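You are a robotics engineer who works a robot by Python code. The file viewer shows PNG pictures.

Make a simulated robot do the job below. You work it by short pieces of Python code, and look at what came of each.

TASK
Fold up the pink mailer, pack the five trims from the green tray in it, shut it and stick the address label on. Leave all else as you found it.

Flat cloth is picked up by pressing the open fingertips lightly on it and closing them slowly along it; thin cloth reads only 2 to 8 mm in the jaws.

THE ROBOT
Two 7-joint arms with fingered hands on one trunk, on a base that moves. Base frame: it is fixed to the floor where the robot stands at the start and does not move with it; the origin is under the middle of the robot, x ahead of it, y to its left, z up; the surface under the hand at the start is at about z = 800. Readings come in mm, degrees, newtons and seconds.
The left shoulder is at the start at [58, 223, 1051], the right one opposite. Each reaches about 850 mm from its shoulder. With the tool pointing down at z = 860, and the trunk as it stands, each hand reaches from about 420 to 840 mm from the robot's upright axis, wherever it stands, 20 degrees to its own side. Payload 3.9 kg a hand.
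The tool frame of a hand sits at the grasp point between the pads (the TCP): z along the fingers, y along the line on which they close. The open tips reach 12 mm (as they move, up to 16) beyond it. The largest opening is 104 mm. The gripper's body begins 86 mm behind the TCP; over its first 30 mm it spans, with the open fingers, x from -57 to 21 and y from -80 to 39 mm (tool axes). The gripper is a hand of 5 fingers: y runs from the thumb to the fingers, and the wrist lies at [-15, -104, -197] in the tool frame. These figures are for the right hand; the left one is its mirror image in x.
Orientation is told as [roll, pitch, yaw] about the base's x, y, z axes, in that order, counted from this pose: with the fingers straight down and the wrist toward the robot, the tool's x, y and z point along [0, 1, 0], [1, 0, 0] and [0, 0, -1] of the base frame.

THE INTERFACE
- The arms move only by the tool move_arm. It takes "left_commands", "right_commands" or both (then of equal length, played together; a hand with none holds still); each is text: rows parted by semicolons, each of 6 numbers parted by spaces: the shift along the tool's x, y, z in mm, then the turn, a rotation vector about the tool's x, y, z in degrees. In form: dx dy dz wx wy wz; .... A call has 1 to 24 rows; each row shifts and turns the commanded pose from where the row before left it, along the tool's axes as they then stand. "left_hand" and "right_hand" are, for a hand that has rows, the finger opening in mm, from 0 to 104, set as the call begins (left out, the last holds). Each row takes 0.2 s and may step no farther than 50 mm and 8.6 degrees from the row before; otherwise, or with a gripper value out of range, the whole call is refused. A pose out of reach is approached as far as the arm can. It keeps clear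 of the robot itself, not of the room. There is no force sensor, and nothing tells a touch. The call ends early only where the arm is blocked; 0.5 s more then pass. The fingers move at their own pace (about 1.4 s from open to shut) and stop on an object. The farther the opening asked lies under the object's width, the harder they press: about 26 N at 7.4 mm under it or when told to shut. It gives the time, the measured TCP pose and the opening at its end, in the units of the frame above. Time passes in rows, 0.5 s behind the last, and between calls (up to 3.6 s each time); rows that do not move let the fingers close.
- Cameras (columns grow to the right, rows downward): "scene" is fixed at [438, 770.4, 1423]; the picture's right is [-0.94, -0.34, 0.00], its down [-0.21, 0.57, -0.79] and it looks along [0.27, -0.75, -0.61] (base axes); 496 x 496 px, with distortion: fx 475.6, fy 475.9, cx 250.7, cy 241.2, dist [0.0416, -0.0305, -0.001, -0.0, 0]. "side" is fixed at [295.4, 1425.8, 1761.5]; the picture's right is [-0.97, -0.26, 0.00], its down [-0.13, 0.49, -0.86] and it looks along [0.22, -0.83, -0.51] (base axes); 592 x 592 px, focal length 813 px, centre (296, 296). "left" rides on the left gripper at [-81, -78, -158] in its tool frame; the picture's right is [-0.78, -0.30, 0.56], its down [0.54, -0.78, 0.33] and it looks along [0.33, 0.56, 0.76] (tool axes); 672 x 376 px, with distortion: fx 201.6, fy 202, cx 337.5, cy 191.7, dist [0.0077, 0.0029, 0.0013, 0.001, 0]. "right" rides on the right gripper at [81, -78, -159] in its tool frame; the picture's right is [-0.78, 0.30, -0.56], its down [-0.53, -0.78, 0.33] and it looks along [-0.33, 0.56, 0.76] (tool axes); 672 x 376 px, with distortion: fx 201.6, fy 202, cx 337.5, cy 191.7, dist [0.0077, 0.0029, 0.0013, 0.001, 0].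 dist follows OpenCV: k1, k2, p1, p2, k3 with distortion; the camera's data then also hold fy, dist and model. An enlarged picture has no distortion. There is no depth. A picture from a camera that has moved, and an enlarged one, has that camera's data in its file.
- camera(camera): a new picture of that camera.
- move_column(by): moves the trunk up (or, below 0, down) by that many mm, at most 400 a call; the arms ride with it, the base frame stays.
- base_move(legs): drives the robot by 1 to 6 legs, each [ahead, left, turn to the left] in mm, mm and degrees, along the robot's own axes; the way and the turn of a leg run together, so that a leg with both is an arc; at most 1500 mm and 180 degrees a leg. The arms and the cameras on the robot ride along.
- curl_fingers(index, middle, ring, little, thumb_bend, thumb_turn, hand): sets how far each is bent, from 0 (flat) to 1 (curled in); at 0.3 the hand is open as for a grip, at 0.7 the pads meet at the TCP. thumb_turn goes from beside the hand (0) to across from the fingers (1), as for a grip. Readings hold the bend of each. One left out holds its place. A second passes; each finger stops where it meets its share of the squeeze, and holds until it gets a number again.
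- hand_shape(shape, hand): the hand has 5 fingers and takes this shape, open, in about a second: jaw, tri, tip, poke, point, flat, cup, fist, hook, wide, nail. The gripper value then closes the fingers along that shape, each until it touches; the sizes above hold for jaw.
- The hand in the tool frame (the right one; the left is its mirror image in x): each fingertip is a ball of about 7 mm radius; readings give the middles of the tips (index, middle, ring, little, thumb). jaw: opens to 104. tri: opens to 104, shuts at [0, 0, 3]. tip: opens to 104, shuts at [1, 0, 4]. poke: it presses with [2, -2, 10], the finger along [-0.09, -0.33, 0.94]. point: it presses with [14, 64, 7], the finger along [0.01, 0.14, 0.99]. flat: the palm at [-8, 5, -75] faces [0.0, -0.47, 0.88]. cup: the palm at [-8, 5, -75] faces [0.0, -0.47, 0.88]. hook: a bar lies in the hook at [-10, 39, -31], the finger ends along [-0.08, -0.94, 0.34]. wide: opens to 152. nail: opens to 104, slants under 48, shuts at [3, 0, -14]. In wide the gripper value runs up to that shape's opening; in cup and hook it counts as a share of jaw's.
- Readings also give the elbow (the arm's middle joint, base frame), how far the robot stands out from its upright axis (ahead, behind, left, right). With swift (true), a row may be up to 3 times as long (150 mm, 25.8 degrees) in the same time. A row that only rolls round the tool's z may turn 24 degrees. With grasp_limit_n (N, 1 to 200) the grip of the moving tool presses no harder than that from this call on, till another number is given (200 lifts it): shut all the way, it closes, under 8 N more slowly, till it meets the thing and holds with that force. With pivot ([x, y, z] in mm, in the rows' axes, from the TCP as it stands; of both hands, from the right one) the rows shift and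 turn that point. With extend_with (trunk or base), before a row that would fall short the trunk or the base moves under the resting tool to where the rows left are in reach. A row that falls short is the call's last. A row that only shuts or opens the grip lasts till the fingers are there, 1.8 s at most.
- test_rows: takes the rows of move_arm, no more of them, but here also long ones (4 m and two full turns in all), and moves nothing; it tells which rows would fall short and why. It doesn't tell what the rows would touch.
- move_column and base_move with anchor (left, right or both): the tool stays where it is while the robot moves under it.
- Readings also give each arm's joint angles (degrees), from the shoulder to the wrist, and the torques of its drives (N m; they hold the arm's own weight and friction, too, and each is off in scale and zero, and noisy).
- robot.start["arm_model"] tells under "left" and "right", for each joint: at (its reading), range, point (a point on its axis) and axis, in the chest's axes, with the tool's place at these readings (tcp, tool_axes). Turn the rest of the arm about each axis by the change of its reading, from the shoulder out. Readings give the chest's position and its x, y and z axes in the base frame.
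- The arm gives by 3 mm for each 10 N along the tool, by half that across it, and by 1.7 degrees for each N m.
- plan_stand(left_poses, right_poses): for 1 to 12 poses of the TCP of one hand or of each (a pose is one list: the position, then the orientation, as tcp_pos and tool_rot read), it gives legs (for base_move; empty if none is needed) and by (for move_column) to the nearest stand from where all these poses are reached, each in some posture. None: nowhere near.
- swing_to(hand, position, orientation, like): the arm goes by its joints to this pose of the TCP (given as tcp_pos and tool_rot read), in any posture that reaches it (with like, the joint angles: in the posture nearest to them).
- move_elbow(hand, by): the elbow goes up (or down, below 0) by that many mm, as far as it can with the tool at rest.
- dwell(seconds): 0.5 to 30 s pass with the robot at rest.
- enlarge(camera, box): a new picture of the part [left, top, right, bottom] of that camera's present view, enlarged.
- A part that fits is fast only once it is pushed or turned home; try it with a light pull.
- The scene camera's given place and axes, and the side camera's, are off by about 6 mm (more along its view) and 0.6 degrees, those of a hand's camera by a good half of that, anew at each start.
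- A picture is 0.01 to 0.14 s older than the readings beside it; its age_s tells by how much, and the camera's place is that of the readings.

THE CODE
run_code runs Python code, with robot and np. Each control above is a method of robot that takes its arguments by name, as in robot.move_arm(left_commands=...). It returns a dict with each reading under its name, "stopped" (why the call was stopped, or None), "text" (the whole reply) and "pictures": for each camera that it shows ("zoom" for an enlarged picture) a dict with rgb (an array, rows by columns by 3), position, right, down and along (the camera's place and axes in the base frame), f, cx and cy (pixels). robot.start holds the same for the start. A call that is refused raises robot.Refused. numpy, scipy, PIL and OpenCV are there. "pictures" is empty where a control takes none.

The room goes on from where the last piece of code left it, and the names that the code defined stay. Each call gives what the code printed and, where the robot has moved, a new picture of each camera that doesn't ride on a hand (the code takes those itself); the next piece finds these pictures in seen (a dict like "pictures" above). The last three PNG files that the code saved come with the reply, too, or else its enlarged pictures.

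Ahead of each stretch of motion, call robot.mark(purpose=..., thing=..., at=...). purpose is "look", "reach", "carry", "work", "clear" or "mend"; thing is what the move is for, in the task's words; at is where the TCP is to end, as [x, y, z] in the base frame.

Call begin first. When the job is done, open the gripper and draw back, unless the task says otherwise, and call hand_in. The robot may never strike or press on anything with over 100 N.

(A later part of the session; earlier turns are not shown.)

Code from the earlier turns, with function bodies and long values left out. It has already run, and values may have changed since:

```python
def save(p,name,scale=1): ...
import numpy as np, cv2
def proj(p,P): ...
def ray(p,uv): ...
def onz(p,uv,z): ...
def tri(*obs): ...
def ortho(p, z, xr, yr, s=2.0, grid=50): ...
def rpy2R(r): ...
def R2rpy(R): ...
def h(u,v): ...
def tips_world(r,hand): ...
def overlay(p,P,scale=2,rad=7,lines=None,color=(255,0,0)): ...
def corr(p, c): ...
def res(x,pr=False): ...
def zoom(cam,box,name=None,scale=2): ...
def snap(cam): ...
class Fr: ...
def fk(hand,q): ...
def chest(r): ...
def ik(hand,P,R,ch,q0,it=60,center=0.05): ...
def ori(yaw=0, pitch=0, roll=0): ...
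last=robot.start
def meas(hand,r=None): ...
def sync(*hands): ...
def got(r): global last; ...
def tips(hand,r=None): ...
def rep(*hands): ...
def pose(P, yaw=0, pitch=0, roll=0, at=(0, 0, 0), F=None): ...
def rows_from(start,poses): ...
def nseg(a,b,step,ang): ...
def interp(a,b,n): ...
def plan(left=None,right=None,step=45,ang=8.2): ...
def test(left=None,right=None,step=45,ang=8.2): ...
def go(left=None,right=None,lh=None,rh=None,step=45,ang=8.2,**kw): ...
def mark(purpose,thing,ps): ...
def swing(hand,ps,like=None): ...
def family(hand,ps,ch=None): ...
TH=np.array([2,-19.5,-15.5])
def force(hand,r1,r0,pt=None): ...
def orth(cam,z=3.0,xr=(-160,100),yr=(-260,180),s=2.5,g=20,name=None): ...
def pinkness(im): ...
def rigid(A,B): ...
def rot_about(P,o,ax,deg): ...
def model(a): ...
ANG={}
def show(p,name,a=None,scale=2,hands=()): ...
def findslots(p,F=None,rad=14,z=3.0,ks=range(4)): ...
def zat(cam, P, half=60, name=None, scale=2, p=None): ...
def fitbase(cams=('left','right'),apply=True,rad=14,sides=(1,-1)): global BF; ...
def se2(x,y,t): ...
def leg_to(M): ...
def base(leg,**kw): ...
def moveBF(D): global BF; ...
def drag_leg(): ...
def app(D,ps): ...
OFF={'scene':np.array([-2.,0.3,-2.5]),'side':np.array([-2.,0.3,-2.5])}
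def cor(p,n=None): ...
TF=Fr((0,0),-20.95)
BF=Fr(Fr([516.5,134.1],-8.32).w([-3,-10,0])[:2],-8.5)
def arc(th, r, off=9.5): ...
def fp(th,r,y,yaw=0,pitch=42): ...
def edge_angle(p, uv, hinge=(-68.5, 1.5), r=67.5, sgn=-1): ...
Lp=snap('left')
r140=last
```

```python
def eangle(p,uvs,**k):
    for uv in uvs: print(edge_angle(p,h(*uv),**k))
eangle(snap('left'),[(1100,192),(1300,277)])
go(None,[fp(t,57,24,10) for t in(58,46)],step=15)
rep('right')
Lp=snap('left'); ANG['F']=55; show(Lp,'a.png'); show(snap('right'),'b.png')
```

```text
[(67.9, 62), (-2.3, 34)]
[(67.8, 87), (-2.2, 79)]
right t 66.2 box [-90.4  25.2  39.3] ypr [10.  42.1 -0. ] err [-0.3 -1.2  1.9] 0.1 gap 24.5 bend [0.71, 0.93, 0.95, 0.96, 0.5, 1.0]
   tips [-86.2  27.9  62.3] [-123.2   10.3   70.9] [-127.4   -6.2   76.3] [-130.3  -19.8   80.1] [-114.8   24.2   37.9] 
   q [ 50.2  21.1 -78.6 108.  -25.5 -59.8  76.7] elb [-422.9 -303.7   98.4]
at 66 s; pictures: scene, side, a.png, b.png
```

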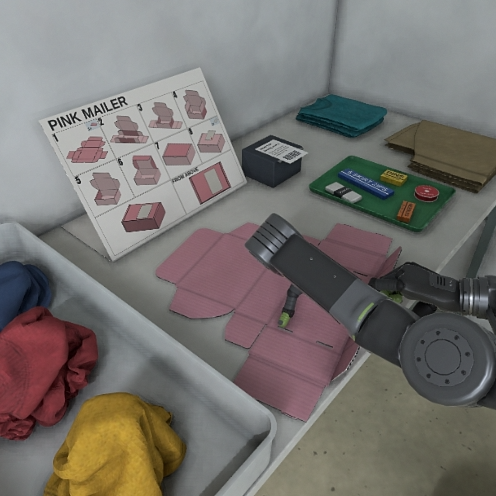

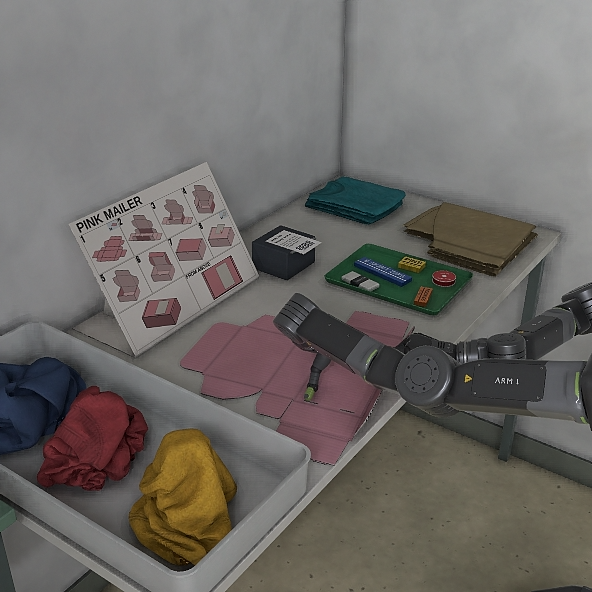

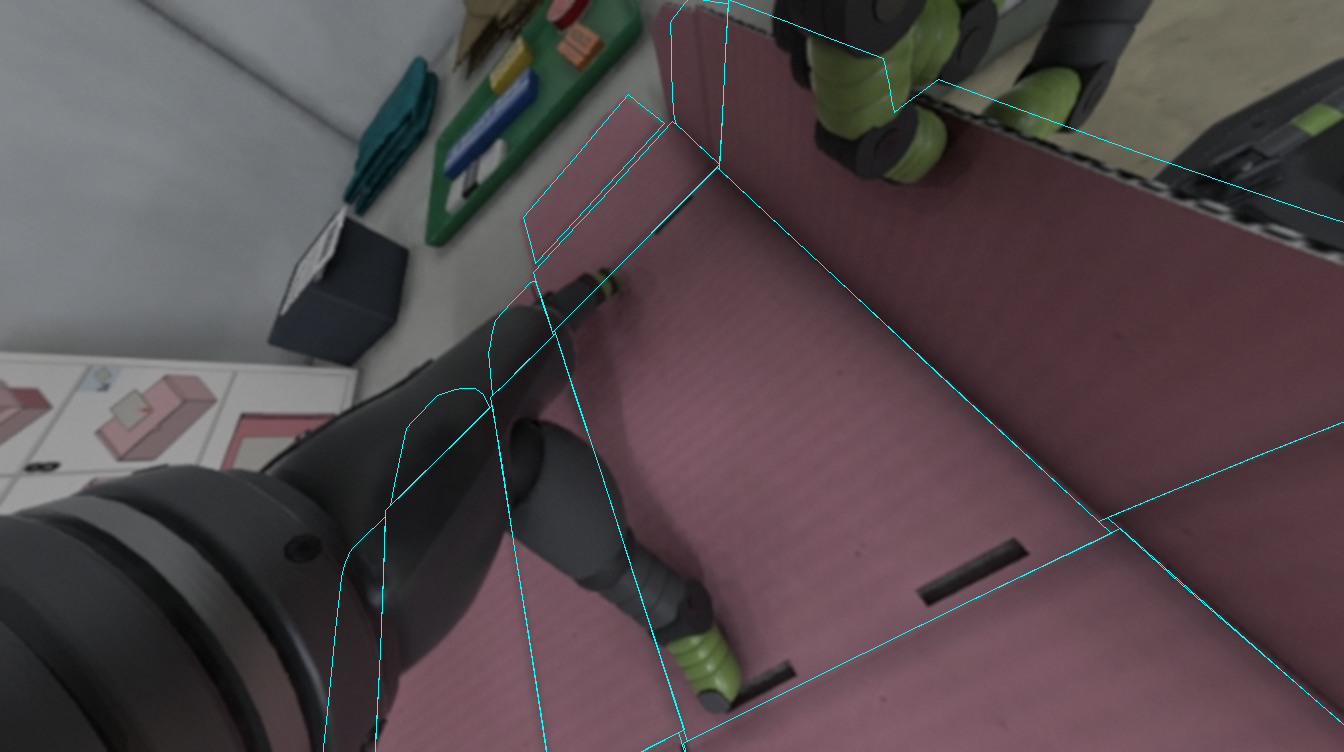

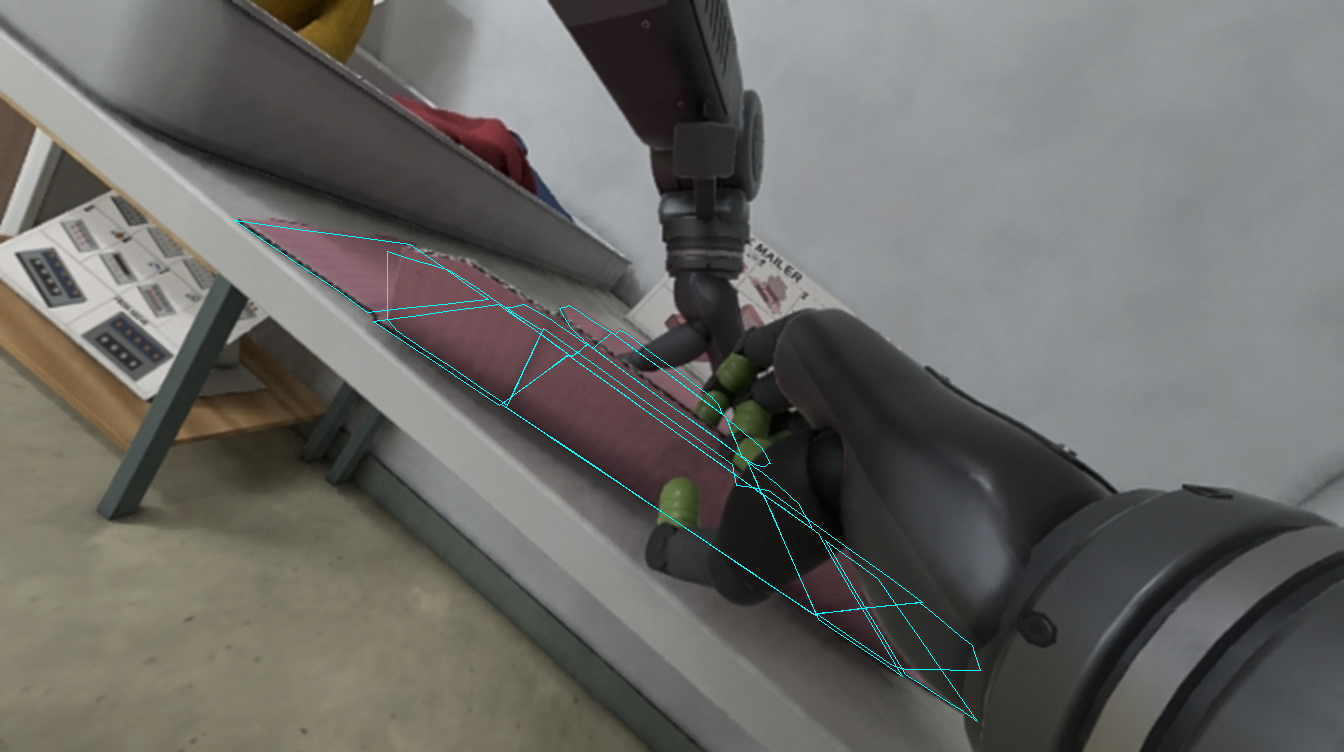

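```python
eangle(snap('left'),[(1100,168),(1300,243)])
IX=np.array([11.7,95.3,-25.1]); IXl=IX*[-1,1,1]
def best(hand,ps,ch):
    b=None
    for q0 in ([50,30,-45,80,80,-75,-30],[60,20,-30,50,100,-70,-80],[50,25,-66,120,17,-94,58]):
        q,e,mg,pts=ik(hand,*ps,ch,q0,it=40,center=0.03)
        if b is None or mg-10*e>b[0]: b=(mg-10*e,np.round(q),round(e,1),round(mg),pts)
    return b
cp,cR=chest(last); print(TF.l(cp))
for D in (570,520,480):
  for dz in (0,-60):
    G=Fr(TF.w([-163+D,232+30,0]),TF.th); print('D',D,'dz',dz)
    for n,hd,ps in [('under','right',pose([120,-100,9],90,18,at=IX,F=G)),('45','right',pose([150,-90,70],90,20,at=IX,F=G)),('90','right',pose([80,-90,100],95,25,at=IX,F=G)),('165','right',pose([10,-90,30],90,15,at=IX,F=G)),
      ('Lhold','left',pose([30,40,10],-70,0,F=G)),('Lside','left',pose([20,200,10],-90,-5,at=(0,80,-12),F=G)),('Lpinch','left',pose([-90,-30,50],-5,0,F=G)),('Rfront','right',pose([-95,-40,50],15,20,F=G)),('roll','right',pose([-15,-104,30],90,0,F=G)),('lidT','right',pose([110,-40,250],60,30,F=G))]:
        b=best(hd,ps,(cp+[0,0,dz],cR)); print('   ',n,*b[1:4],np.round(G.l(b[4][3])))
```

```text
[(62.7, 57), (6.0, 32)]
[(62.1, 84), (6.9, 75)]
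[-167.7  235.1  319.4]
D 570 dz 0
    under [ 72.  16. -57.  22. 114. -79. -98.] 88.5 20 [-237. -323.  202.]
    45 [ 77.  14. -54.  19. 113. -84. -95.] 103.3 17 [-225. -311.  230.]
    90 [  82.    9.  -54.    2.  116.  -94. -106.] 53.9 0 [-214. -281.  257.]
    165 [ 67.  24. -54.  42. 108. -78. -87.] 0.0 37 [-261. -368.  182.]
    Lhold [ 71.  21. -64.  63.  85. -64. -40.] 0.0 44 [-250.  301.  197.]
    Lside [ 76.  33. -62.  39.  99. -87. -89.] 0.0 28 [-267.  362.  230.]
    Lpinch [ 67.  18. -72. 107.  31. -94.  70.] 0.0 21 [-254.  282.  174.]
    Rfront [ 28.  11. -42. 122.  -4. -81.  32.] 0.0 22 [-393. -300.   25.]
    roll [ 72.  26. -65.  68.  96. -74. -56.] 0.0 41 [-253. -374.  207.]
    lidT [ 81.  18. -47.  59.  91. -56. -34.] 0.0 41 [-225. -333.  255.]
D 570 dz -60
    under [ 78.  15. -55.  19. 112. -85. -95.] 74.3 17 [-226. -318.  172.]
    45 [ 82.  14. -53.  19. 111. -87. -91.] 92.7 17 [-219. -312.  197.]
    90 [ 81.  17. -52.  23. 115. -91. -92.] 45.6 21 [-223. -327.  193.]
    165 [ 70.  28. -53.  50. 109. -80. -79.] 0.0 35 [-261. -386.  141.]
    Lhold [ 75.  22. -62.  66.  86. -70. -36.] 0.0 45 [-243.  306.  161.]
    Lside [ 81.  35. -63.  44. 100. -91. -84.] 0.0 24 [-268.  374.  196.]
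    Lpinch [ 79.  19. -74. 109.  42. -96.  74.] 0.0 19 [-232.  286.  175.]
    Rfront [ 50.  21. -54. 125.   9. -91.  50.] 0.0 19 [-308. -350.   43.]
    roll [ 77.  26. -63.  70.  97. -78. -52.] 0.0 37 [-245. -378.  173.]
    lidT [ 87.  16. -44.  55.  90. -61. -32.] 0.0 39 [-217. -322.  229.]
D 520 dz 0
    under [  76.    9.  -57.    2.  115.  -86. -109.] 40.8 0 [-173. -281.  222.]
    45 [ 76.  16. -55.  23. 114. -82. -94.] 55.1 21 [-181. -324.  222.]
    90 [  81.   10.  -48.    4.  110.  -95. -106.] 7.0 2 [-167. -289.  248.]
    165 [ 60.  35. -56.  64. 110. -72. -78.] 0.0 43 [-250. -422.  166.]
    Lhold [ 68.  29. -66.  79.  82. -62. -30.] 0.0 52 [-221.  340.  188.]
    Lside [ 70.  45. -62.  62. 102. -83. -79.] 0.0 32 [-264.  417.  220.]
    Lpinch [  68.   19.  -76.  117.   31. -100.   78.] 0.0 15 [-206.  288.  175.]
    Rfront [ 21.  10. -43. 130. -10. -85.  31.] 0.0 14 [-381. -294.    9.]
    roll [ 69.  33. -66.  84.  94. -70. -48.] 0.0 45 [-224. -410.  200.]
    lidT [ 78.  25. -49.  77.  88. -54. -22.] 0.0 48 [-192. -374.  239.]
D 520 dz -60
    under [  82.    9.  -55.    2.  111.  -89. -104.] 24.8 0 [-166. -284.  192.]
    45 [ 82.  15. -53.  19. 111. -88. -91.] 45.4 17 [-171. -317.  194.]
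    90 [ 80.  16. -47.  21. 111. -94. -93.] 0.0 19 [-173. -324.  189.]
    165 [ 64.  37. -54.  70. 110. -75. -71.] 0.0 40 [-247. -433.  127.]
    Lhold [ 73.  29. -63.  82.  84. -68. -26.] 0.0 47 [-213.  343.  152.]
    Lside [ 75.  47. -62.  65. 103. -88. -75.] 0.0 27 [-262.  424.  185.]
    Lpinch [  82.   20.  -79.  118.   45. -100.   84.] 0.0 15 [-180.  292.  190.]
    Rfront [ 46.  20. -56. 134.   5. -98.  51.] 0.0 10 [-272. -346.   27.]
    roll [ 75.  33. -64.  86.  97. -76. -43.] 0.0 39 [-216. -412.  166.]
    lidT [ 83.  23. -45.  74.  87. -60. -20.] 0.0 46 [-181. -360.  208.]
D 480 dz 0
    under [  72.   13.  -50.   12.  108.  -84. -105.] 3.1 10 [-143. -307.  203.]
    45 [  81.    9.  -53.    2.  111.  -89. -105.] 16.3 0 [-127. -281.  247.]
    90 [ 67.  25. -49.  44. 115. -86. -88.] 0.0 29 [-172. -375.  186.]
    165 [ 56.  42. -57.  77. 111. -67. -74.] 0.0 48 [-238. -453.  165.]
    Lhold [ 66.  34. -67.  91.  79. -61. -22.] 0.0 53 [-198.  364.  185.]
    Lside [ 66.  52. -62.  76. 103. -80. -74.] 0.0 35 [-257.  446.  219.]
    Lpinch [  68.   19.  -79.  124.   31. -104.   84.] 0.0 11 [-164.  288.  178.]
    Rfront [ 15.   9. -45. 136. -16. -87.  28.] 0.0 8 [-377. -285.   -2.]
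    roll [ 67.  38. -67.  95.  93. -68. -42.] 0.0 47 [-201. -433.  199.]
    lidT [ 76.  30. -50.  89.  84. -52. -13.] 0.0 53 [-166. -399.  232.]
D 480 dz -60
    under [ 72.  21. -51.  31. 109. -84. -91.] 0.0 29 [-154. -351.  145.]
    45 [ 84.  10. -36.   6.  93. -92. -99.] 4.2 4 [-123. -291.  212.]
    90 [ 70.  28. -48.  50. 115. -87. -80.] 0.0 28 [-170. -387.  146.]
    165 [ 60.  44. -55.  82. 111. -71. -66.] 0.0 44 [-234. -462.  125.]
    Lhold [ 71.  34. -63.  93.  82. -67. -19.] 0.0 48 [-188.  366.  147.]
    Lside [ 71.  54. -61.  78. 104. -85. -70.] 0.0 30 [-255.  452.  182.]
    Lpinch [  87.   20.  -85.  125.   48. -101.   94.] 0.0 14 [-136.  290.  215.]
    Rfront [  56.   25.  -70.  140.    8. -103.   67.] 0.0 4 [-202. -367.   71.]
    roll [ 73.  38. -64.  97.  95. -74. -37.] 0.0 41 [-192. -434.  162.]
    lidT [ 81.  27. -46.  86.  84. -60. -11.] 0.0 50 [-153. -385.  198.]
at 66 s; pictures: none, as the robot has not moved
```

```python
def chest_at(M,dz=0):
    D=M@np.linalg.inv(se2(*last['robot x, y, heading'])); cp,cR=app(D,chest(last)); return cp+[0,0,dz],cR
def standM(x,y,t): 
    p=BF.w([x,y,0]); return se2(p[0],p[1],BF.th+t)
MW=np.array([11.2,84,-13.1])
keys=[('under','right',pose([118,-105,9],75,18,at=IX)),('45','right',pose([118,-88,38],85,20,at=IX)),('90','right',pose([78,-85,60],95,22,at=IX)),('165','right',pose([12,-85,25],90,15,at=IX)),
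 ('Lpinch','left',pose([-90,-65,46],-5,26)),('Lhold','left',pose([15,-45,10],-40,-3,at=MW)),('Rfront','right',pose([-85,-50,55],30,10,at=IX)),('RF ear','right',pose([-70,-60,48],10,0)),('roll','right',pose([-15,-104,30],90,0))]
for x,y,t in((-500,-30,0),(-470,-40,0),(-490,-100,10),(-480,-140,10),(-500,-60,8)):
    print(x,y,t,TF.l(BF.w([x,y,0]))[:2]); ch=chest_at(standM(x,y,t),-20)
    for n,hd,ps in keys:
        b=best(hd,ps,ch); print('   ',n,*b[1:4],np.round(BF.l(b[4][3])))
```

```text
-500 -30 0 [-39.3 160.7]
    under [ 61.  30. -51.  51. 108. -65. -77.] 0.0 49 [-216. -397.  143.]
    45 [ 70.  20. -49.  31. 109. -79. -90.] 0.0 29 [-177. -344.  174.]
    90 [ 71.  20. -50.  31. 112. -87. -94.] 0.0 28 [-174. -344.  181.]
    165 [ 59.  38. -56.  72. 110. -70. -74.] 0.0 45 [-241. -438.  149.]
    Lpinch [ 24.   1. -57. 125. -32. -92.  43.] 0.0 19 [-353.  187.  -11.]
    Lhold [ 55.  28. -60. 113.  43. -80.  28.] 0.0 31 [-236.  337.  112.]
    Rfront [ 24.  37. -44. 144.  18. -83.  35.] 0.1 0 [-365. -434.   45.]
    RF ear [ 69.  28. -73. 123.  36. -96.  72.] 0.0 19 [-195. -386.  172.]
    roll [ 70.  35. -66.  90.  94. -71. -43.] 0.0 44 [-210. -423.  187.]
-470 -40 0 [ -7.8 157.7]
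    under [ 57.  35. -54.  64. 109. -60. -71.] 0.0 55 [-208. -433.  137.]
    45 [ 64.  27. -51.  50. 110. -73. -81.] 0.0 42 [-174. -393.  152.]
    90 [ 65.  27. -51.  50. 113. -82. -85.] 0.0 33 [-170. -392.  158.]
    165 [ 57.  42. -58.  81. 110. -66. -69.] 0.0 49 [-228. -466.  149.]
    Lpinch [  31.    8.  -68.  130.  -30. -101.   53.] 0.0 14 [-288.  214.    5.]
    Lhold [ 52.  31. -59. 120.  42. -82.  31.] 0.0 24 [-219.  342.  107.]
    Rfront [ 20.  34. -46. 144.  12. -87.  35.] 32.9 0 [-351. -431.   30.]
    RF ear [ 71.  27. -77. 127.  36. -99.  78.] 0.0 16 [-159. -388.  176.]
    roll [ 69.  37. -66.  98.  92. -69. -37.] 0.0 46 [-188. -442.  184.]
-490 -100 10 [-13.8  94.7]
    under [ 54.  43. -54.  72. 109. -51. -63.] 0.0 55 [-187. -484.  142.]
    45 [ 59.  35. -49.  59. 110. -66. -74.] 0.0 49 [-160. -444.  146.]
    90 [ 60.  35. -49.  60. 114. -74. -79.] 0.0 41 [-156. -441.  149.]
    165 [ 55.  49. -58.  87. 109. -57. -63.] 0.0 55 [-199. -510.  156.]
    Lpinch [ 42.  16. -71. 130. -14. -93.  59.] 0.0 14 [-316.  233.   44.]
    Lhold [ 56.  28. -60. 110.  50. -76.  17.] 0.0 34 [-289.  309.  118.]
    Rfront [ 18.  26. -46. 144.   2. -95.  37.] 16.6 0 [-316. -423.    6.]
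    RF ear [  72.   26.  -77.  124.   36. -103.   84.] 0.0 12 [-121. -385.  181.]
    roll [ 67.  41. -65. 100.  88. -67. -29.] 0.0 44 [-153. -466.  184.]
-480 -140 10 [ 4.9 58. ]
    under [ 56.  41. -58.  75. 105. -47. -57.] 0.0 59 [-170. -514.  142.]
    45 [ 59.  34. -52.  63. 109. -61. -69.] 0.0 54 [-147. -473.  142.]
    90 [ 60.  33. -51.  64. 112. -70. -74.] 0.0 45 [-143. -469.  145.]
    165 [ 56.  46. -61.  90. 105. -54. -57.] 0.0 54 [-178. -534.  153.]
    Lpinch [ 41.  24. -69. 135. -12. -91.  60.] 0.0 9 [-325.  235.   51.]
    Lhold [ 54.  35. -57. 113.  53. -74.  14.] 0.0 31 [-305.  298.  122.]
    Rfront [  29.   23.  -60.  143.   -1. -100.   47.] 0.0 1 [-257. -436.   19.]
    RF ear [  73.   19.  -79.  119.   35. -105.   87.] 0.0 10 [-103. -382.  183.]
    roll [ 68.  36. -66.  99.  84. -66. -24.] 0.0 45 [-130. -478.  180.]
-500 -60 8 [-32.5 131.4]
    under [ 55.  41. -51.  64. 110. -58. -70.] 0.0 54 [-204. -445.  141.]
    45 [ 62.  33. -48.  51. 111. -72. -80.] 0.0 43 [-172. -403.  153.]
    90 [ 63.  33. -48.  51. 114. -80. -84.] 0.0 35 [-168. -402.  158.]
    165 [ 55.  48. -55.  82. 111. -63. -69.] 0.0 52 [-222. -477.  156.]
    Lpinch [ 27.   3. -60. 124. -26. -89.  42.] 0.0 20 [-370.  185.   -5.]
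    Lhold [ 57.  24. -62. 108.  47. -77.  21.] 0.0 36 [-271.  320.  117.]
    Rfront [ 18.  35. -42. 144.  11. -89.  38.] 25.4 0 [-333. -437.   32.]
    RF ear [  69.   31.  -74.  125.   36. -100.   79.] 0.0 15 [-153. -388.  177.]
    roll [ 67.  43. -63.  97.  92. -68. -36.] 0.0 47 [-181. -448.  187.]
at 66 s; pictures: none, as the robot has not moved
```

```python
ANG['F']=64
M=standM(-515,-55,5); Dm=M@np.linalg.inv(se2(*last['robot x, y, heading'])); Di=np.linalg.inv(Dm)
Lhov=pose([-118,-65,128],-5,26); Rhov=pose([0,-270,90],65,15)
Lpre=app(Di,Lhov); Rpre=app(Di,Rhov); print(BF.l(Lpre[0]),BF.l(Rpre[0]),leg_to(M))
Lw=[pose([38,14,15],-96,-2),pose([20,14,90],-85,0),pose([-60,20,125],-60,10),Lpre]
Rw=[pose([-113,24,52],10,42,at=TH),pose([-135,-10,85],14,38,at=TH),pose([-140,-150,100],35,22),Rpre]
test(Lw,Rw)
```

```text
[-229.5  -64.3  128. ] [-180.3 -295.7   90. ] [  97.7 -116.4   17.9]
every row is in reach
left fingertips at the last pose, as now bent (base frame): [[342.0, 48.0, 1000.0], [364.0, 63.0, 999.0], [365.0, 85.0, 998.0], [353.0, 109.0, 1002.0], [211.0, 138.0, 911.0]]
right fingertips at the last pose, as now bent (base frame): [[311.0, -134.0, 908.0], [294.0, -162.0, 934.0], [300.0, -177.0, 941.0], [305.0, -189.0, 948.0], [281.0, -157.0, 899.0]]
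at 66 s; pictures: scene, side
```

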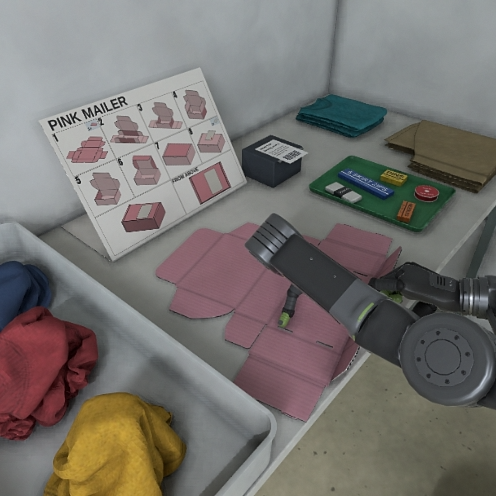

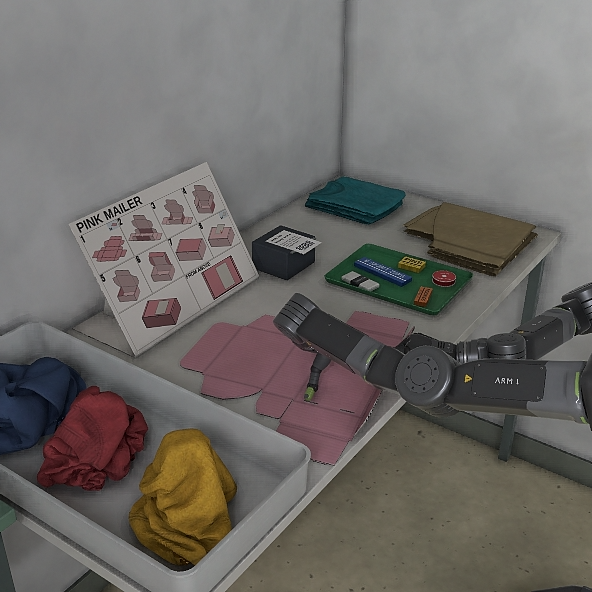

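```python
mark('clear','pink mailer front wall',Lhov)
go(Lw[:1],Rw[:1],step=20)
go(Lw[1:],Rw[1:],lh=80)
mark('reach','pink mailer front wall',Lhov)
base(leg_to(M))
r=got(robot.hand_shape(shape='flat',hand='right')); print(r['right_fingertips'],r['left_fingertips'],r['robot x, y, heading'],M)
sync(); rep()
fitbase(('scene','side','left','right'))
show(snap('left'),'a.png'); show(snap('right'),'b.png')
```

```text
[[10.1, 91.8, -20.8], [-10.8, 102.9, -16.7], [-31.7, 91.1, -16.9], [-56.5, 66.1, -27.0], [45.0, 53.2, -46.3]] [[-6.4, 47.8, 4.4], [11.2, 46.8, 4.1], [27.3, 48.4, 0.0], [43.0, 47.7, -14.9], [-0.1, -47.6, 3.1]] [0.2, 144.8, -3.0] [[  1.    0.1   2.5]
 [ -0.1   1.  141.4]
 [  0.    0.    1. ]]
left t 73.0 box [-119.5  -62.2  134.6] ypr [-4.7 26.6 -1. ] err [0. 0. 0.] 0.0 gap 80.4 bend [0.39, 0.39, 0.39, 0.41, 0.39, 0.99]
   tips [-75.6 -72.4 152.2] [-75.  -54.8 151.7] [-73.9 -38.6 155.8] [-79.8 -22.1 168.6] [-160.6  -59.   110.5] 
   q [  45.7    5.7  -65.9  133.1  -14.9 -108.8   53.6] elb [-280.8  207.5   70.5]
right t 73.0 box [  -0.7 -272.9   91. ] ypr [64.7 14.9  0. ] err [0. 0. 0.] 0.0 gap 96.0 bend [0.05, 0.02, 0.07, 0.16, 0.35, 0.29]
   tips [  25.9 -193.2  134.7] [  49.8 -191.5  133.6] [  63.8 -210.8  130.8] [  74.8 -245.6  134.1] [ -24.4 -217.9  149.4] 
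   q [ 91.5  71.4 -96.2  99.7 126.2 -40.  -52.2] elb [-310.8 -562.4  307.9]
   scene 2 1.2 -1.0 0.96
   scene 3 1.2 -1.3 0.95
   scene 0 2.8 -1.7 0.95
   scene 1 3.2 -2.0 0.95
   side 2 1.2 -1.0 0.95
   side 3 1.2 -1.0 0.95
   side 0 2.8 -1.7 0.95
   side 1 2.5 -2.0 0.95
   left 0 8.2 -1.3 0.95
   right 2 5.5 2.3 0.93
   right 3 5.2 2.3 0.93
   right 0 5.5 0.3 0.95
   right 1 5.5 0.3 0.94
shift [ 3.5 -0.6] turn 0.45 resid 3.9
BF [523.5 123.4 799. ] -7.52
at 73 s; pictures: scene, side, a.png, b.png
```

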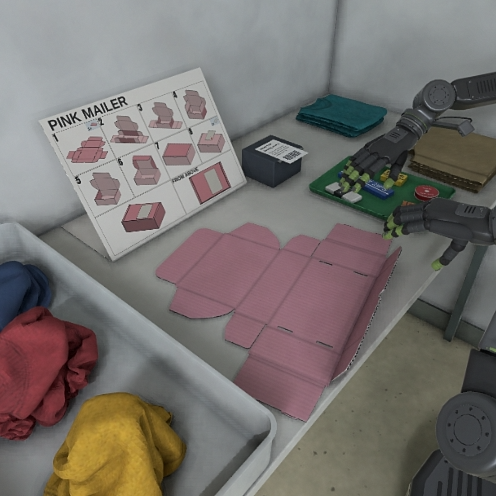

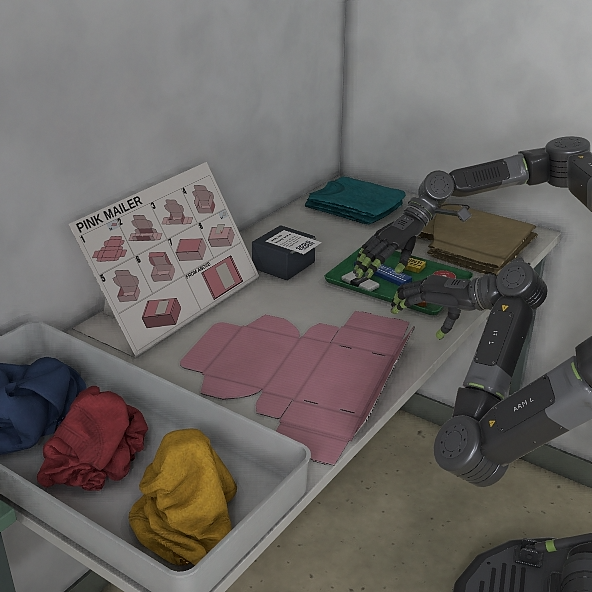

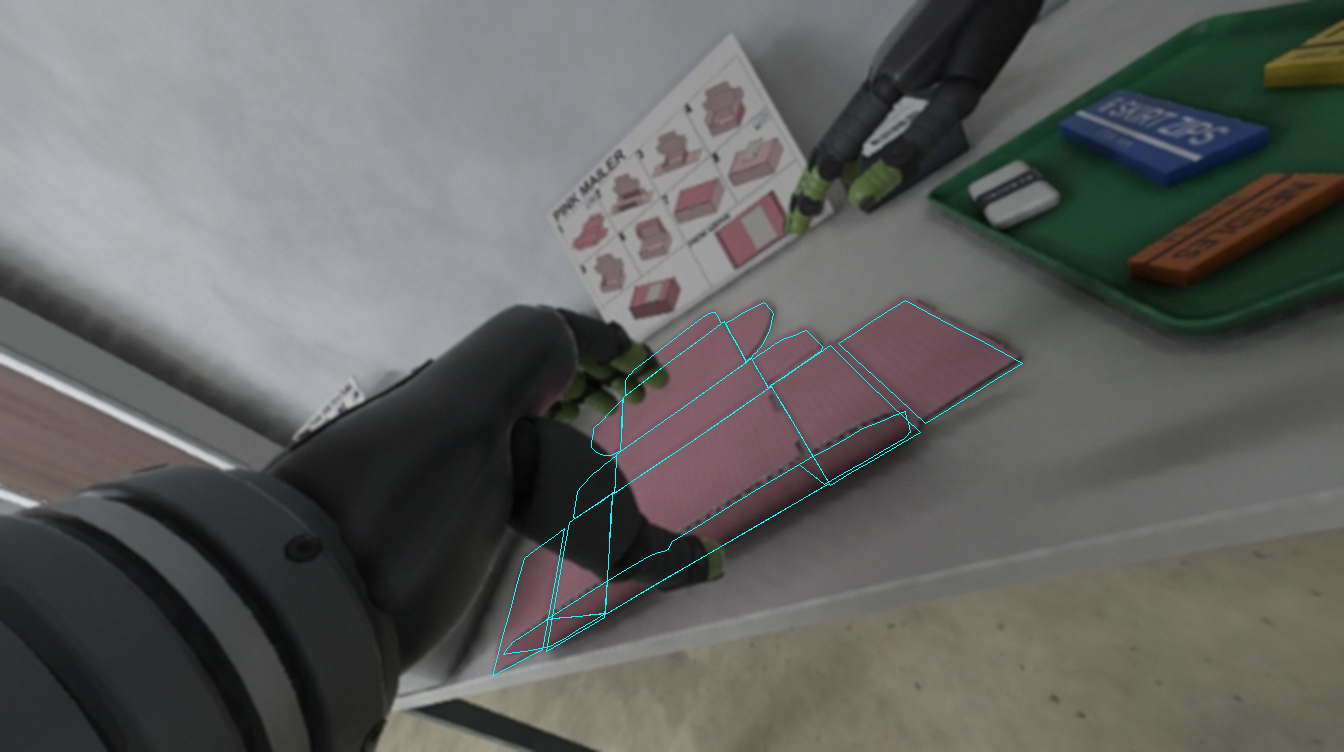

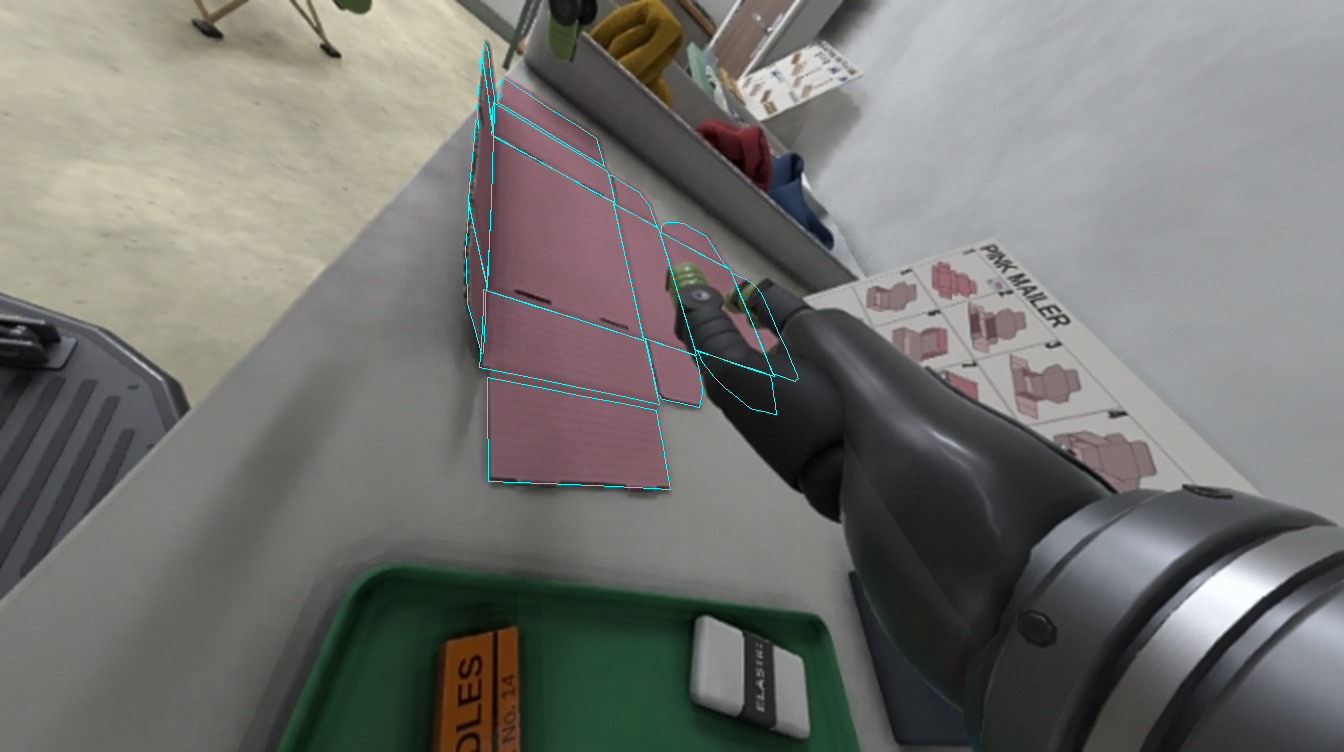

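```python
def align(hands=('right',),rad=14):
    # box frame from the hand cameras; the fixed cameras are shifted to agree (odometry drifts as the base drives)
    global BF
    fitbase(('scene','side'),rad=rad); f=BF
    fitbase(hands,rad=rad); d=BF.c-f.c
    for k in('scene','side'): OFF[k]=OFF[k]+d
    BF=Fr(BF.c,f.th); print('OFF',OFF['scene'],'BF',BF.c,BF.th)
align(('right',))
r=got(robot.curl_fingers(thumb_bend=0,thumb_turn=0,hand='right')); print(r['right_fingertips'],r['right_bend'])
Lpin=pose([-68.5-49*np.cos(np.radians(64)),-65,1.5+49*np.sin(np.radians(64))],-2,26)
mark('reach','pink mailer front wall',Lpin)
test([Lpin])
go([pose([-103,-65,72],-2,26),Lpin],None,lh=50,step=[30,15])
rep('left'); show(snap('left'),'a.png',hands=('left',)); show(snap('right'),'b.png',hands=('left','right'))
```

```text
scene 2 -1.5 -0.7 0.96
   scene 3 -1.5 -0.7 0.95
   scene 0 -1.5 -1.0 0.95
   scene 1 -1.2 -1.0 0.95
   side 2 -1.5 -0.7 0.95
   side 3 -1.5 -0.3 0.94
   side 0 -1.5 -1.3 0.95
   side 1 -1.5 -1.0 0.95
shift [-1.5 -0.8] turn 0.01 resid 0.5
BF [521.9 122.7 799. ] -7.51
   right 2 4.5 3.7 0.93
   right 3 3.8 4.0 0.93
   right 0 2.5 1.3 0.94
   right 1 2.5 2.0 0.94
shift [3.3 2.7] turn -0.46 resid 1.2
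BF [525.6 125.  799. ] -7.97
OFF [ 1.7  2.6 -2.5] BF [525.6 125.  799. ] -7.513970662125686
[[11.2, 95.7, -23.8], [-10.0, 106.8, -18.7], [-32.3, 96.1, -21.8], [-53.9, 74.6, -35.1], [107.7, -43.9, -88.6]] [0.0, 0.0, 0.01, 0.02, 0.06, 0.0]
every row is in reach
left fingertips at the last pose, as now bent (base frame): [[469.0, 60.0, 861.0], [472.0, 77.0, 861.0], [474.0, 94.0, 865.0], [470.0, 109.0, 879.0], [386.0, 80.0, 821.0]]
left t 77.1 box [-92.6 -64.3  44.3] ypr [-1.9 25.9 -0.1] err [-2.6  0.7 -1.2] 0.2 gap 50.0 bend [0.51, 0.51, 0.51, 0.51, 0.5, 1.0]
   tips [-62.  -70.7  55.4] [-61.6 -54.9  54.6] [-62.9 -36.5  58.1] [-65.7 -22.3  69.7] [-120.7  -63.4   27.1] 
   q [ 39.7  10.3 -70.5 120.6 -21.1 -94.7  62.2] elb [-320.2  231.9   51. ]
at 77 s; pictures: scene, side, a.png, b.png
```

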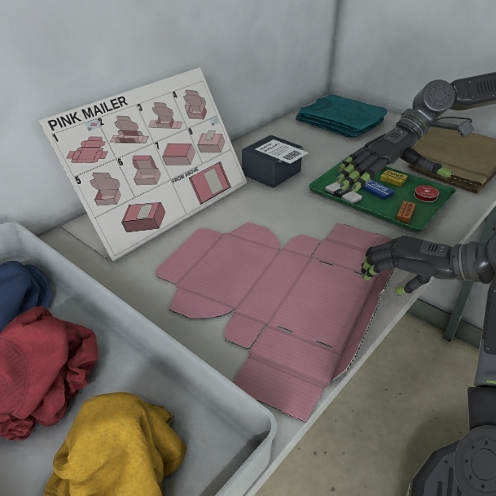

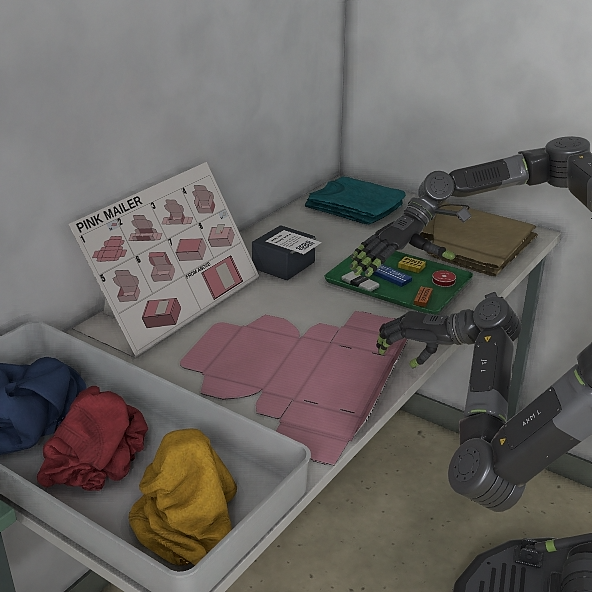

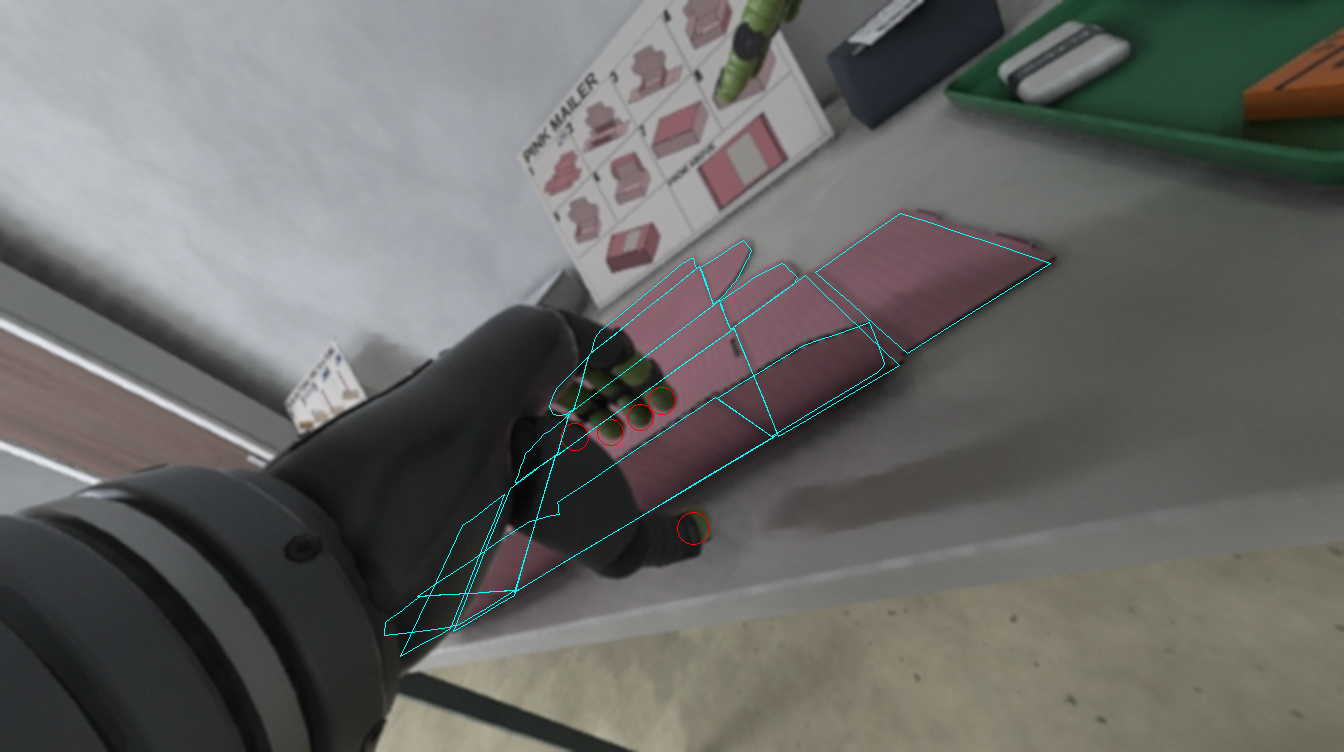

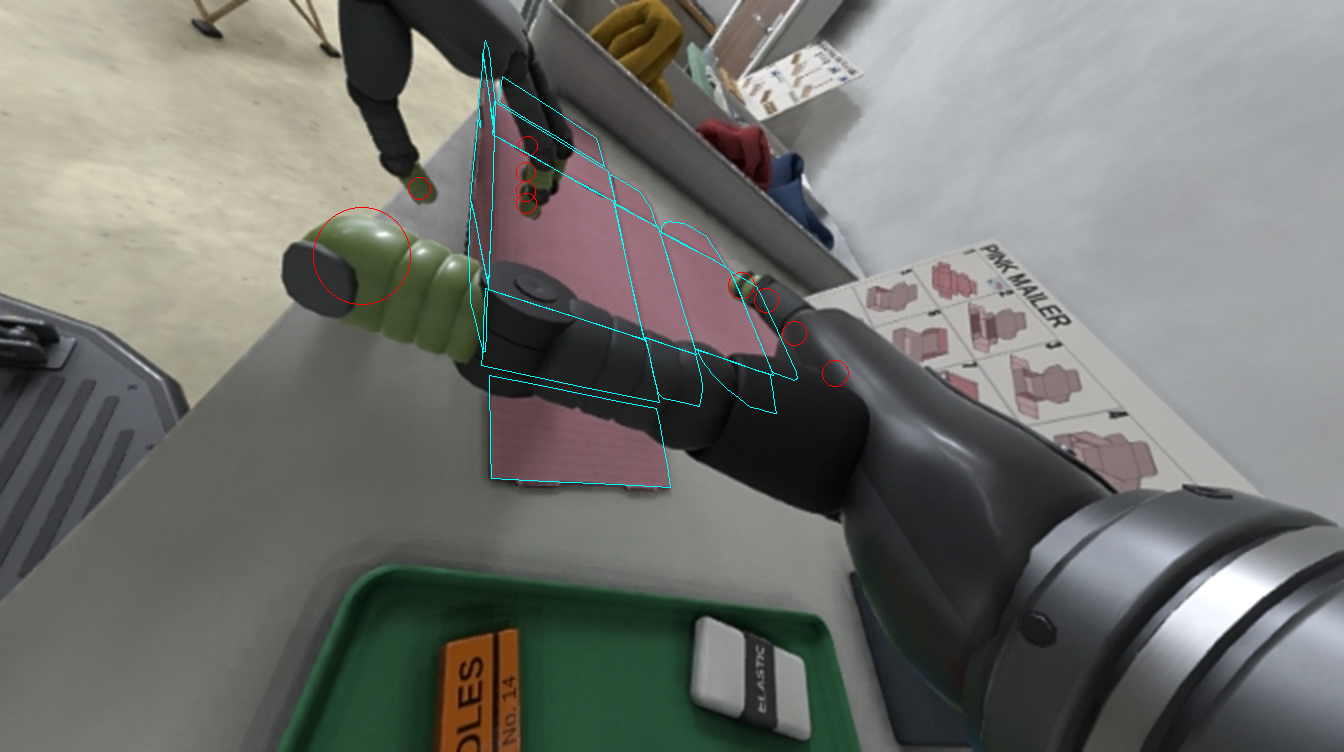

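```python
r=got(robot.curl_fingers(thumb_bend=0.9,hand='right')); print(r['right_fingertips'],r['right_bend'])
go([pose([-89,-65,46],-2,26)],None,lh=0)
rep('left'); show(snap('left'),'a.png',hands=('left','right')); show(snap('right'),'b.png',hands=('left','right'))
zat('side',BF.l(tips('right'))[4],90,'c.png')
```

```text
[[11.2, 95.7, -23.8], [-10.0, 106.8, -18.7], [-32.3, 96.1, -21.8], [-53.9, 74.6, -35.1], [67.2, 34.4, -52.5]] [0.0, 0.0, 0.01, 0.02, 0.89, 0.18]
left t 79.2 box [-91.4 -64.1  45.6] ypr [-1.9 25.9 -0.1] err [-2.4  0.9 -0.4] 0.2 gap 37.4 bend [0.58, 0.57, 0.58, 0.57, 0.55, 1.0]
   tips [-69.1 -70.5  52.3] [-66.3 -54.1  52.4] [-69.  -35.9  55.6] [-71.7 -21.4  68. ] [-114.3  -63.1   31.7] 
   q [ 39.8  10.3 -70.3 120.6 -21.  -94.7  62.1] elb [-319.3  231.7   55.2]
at 80 s; pictures: scene, side, a.png, b.png, c.png
```

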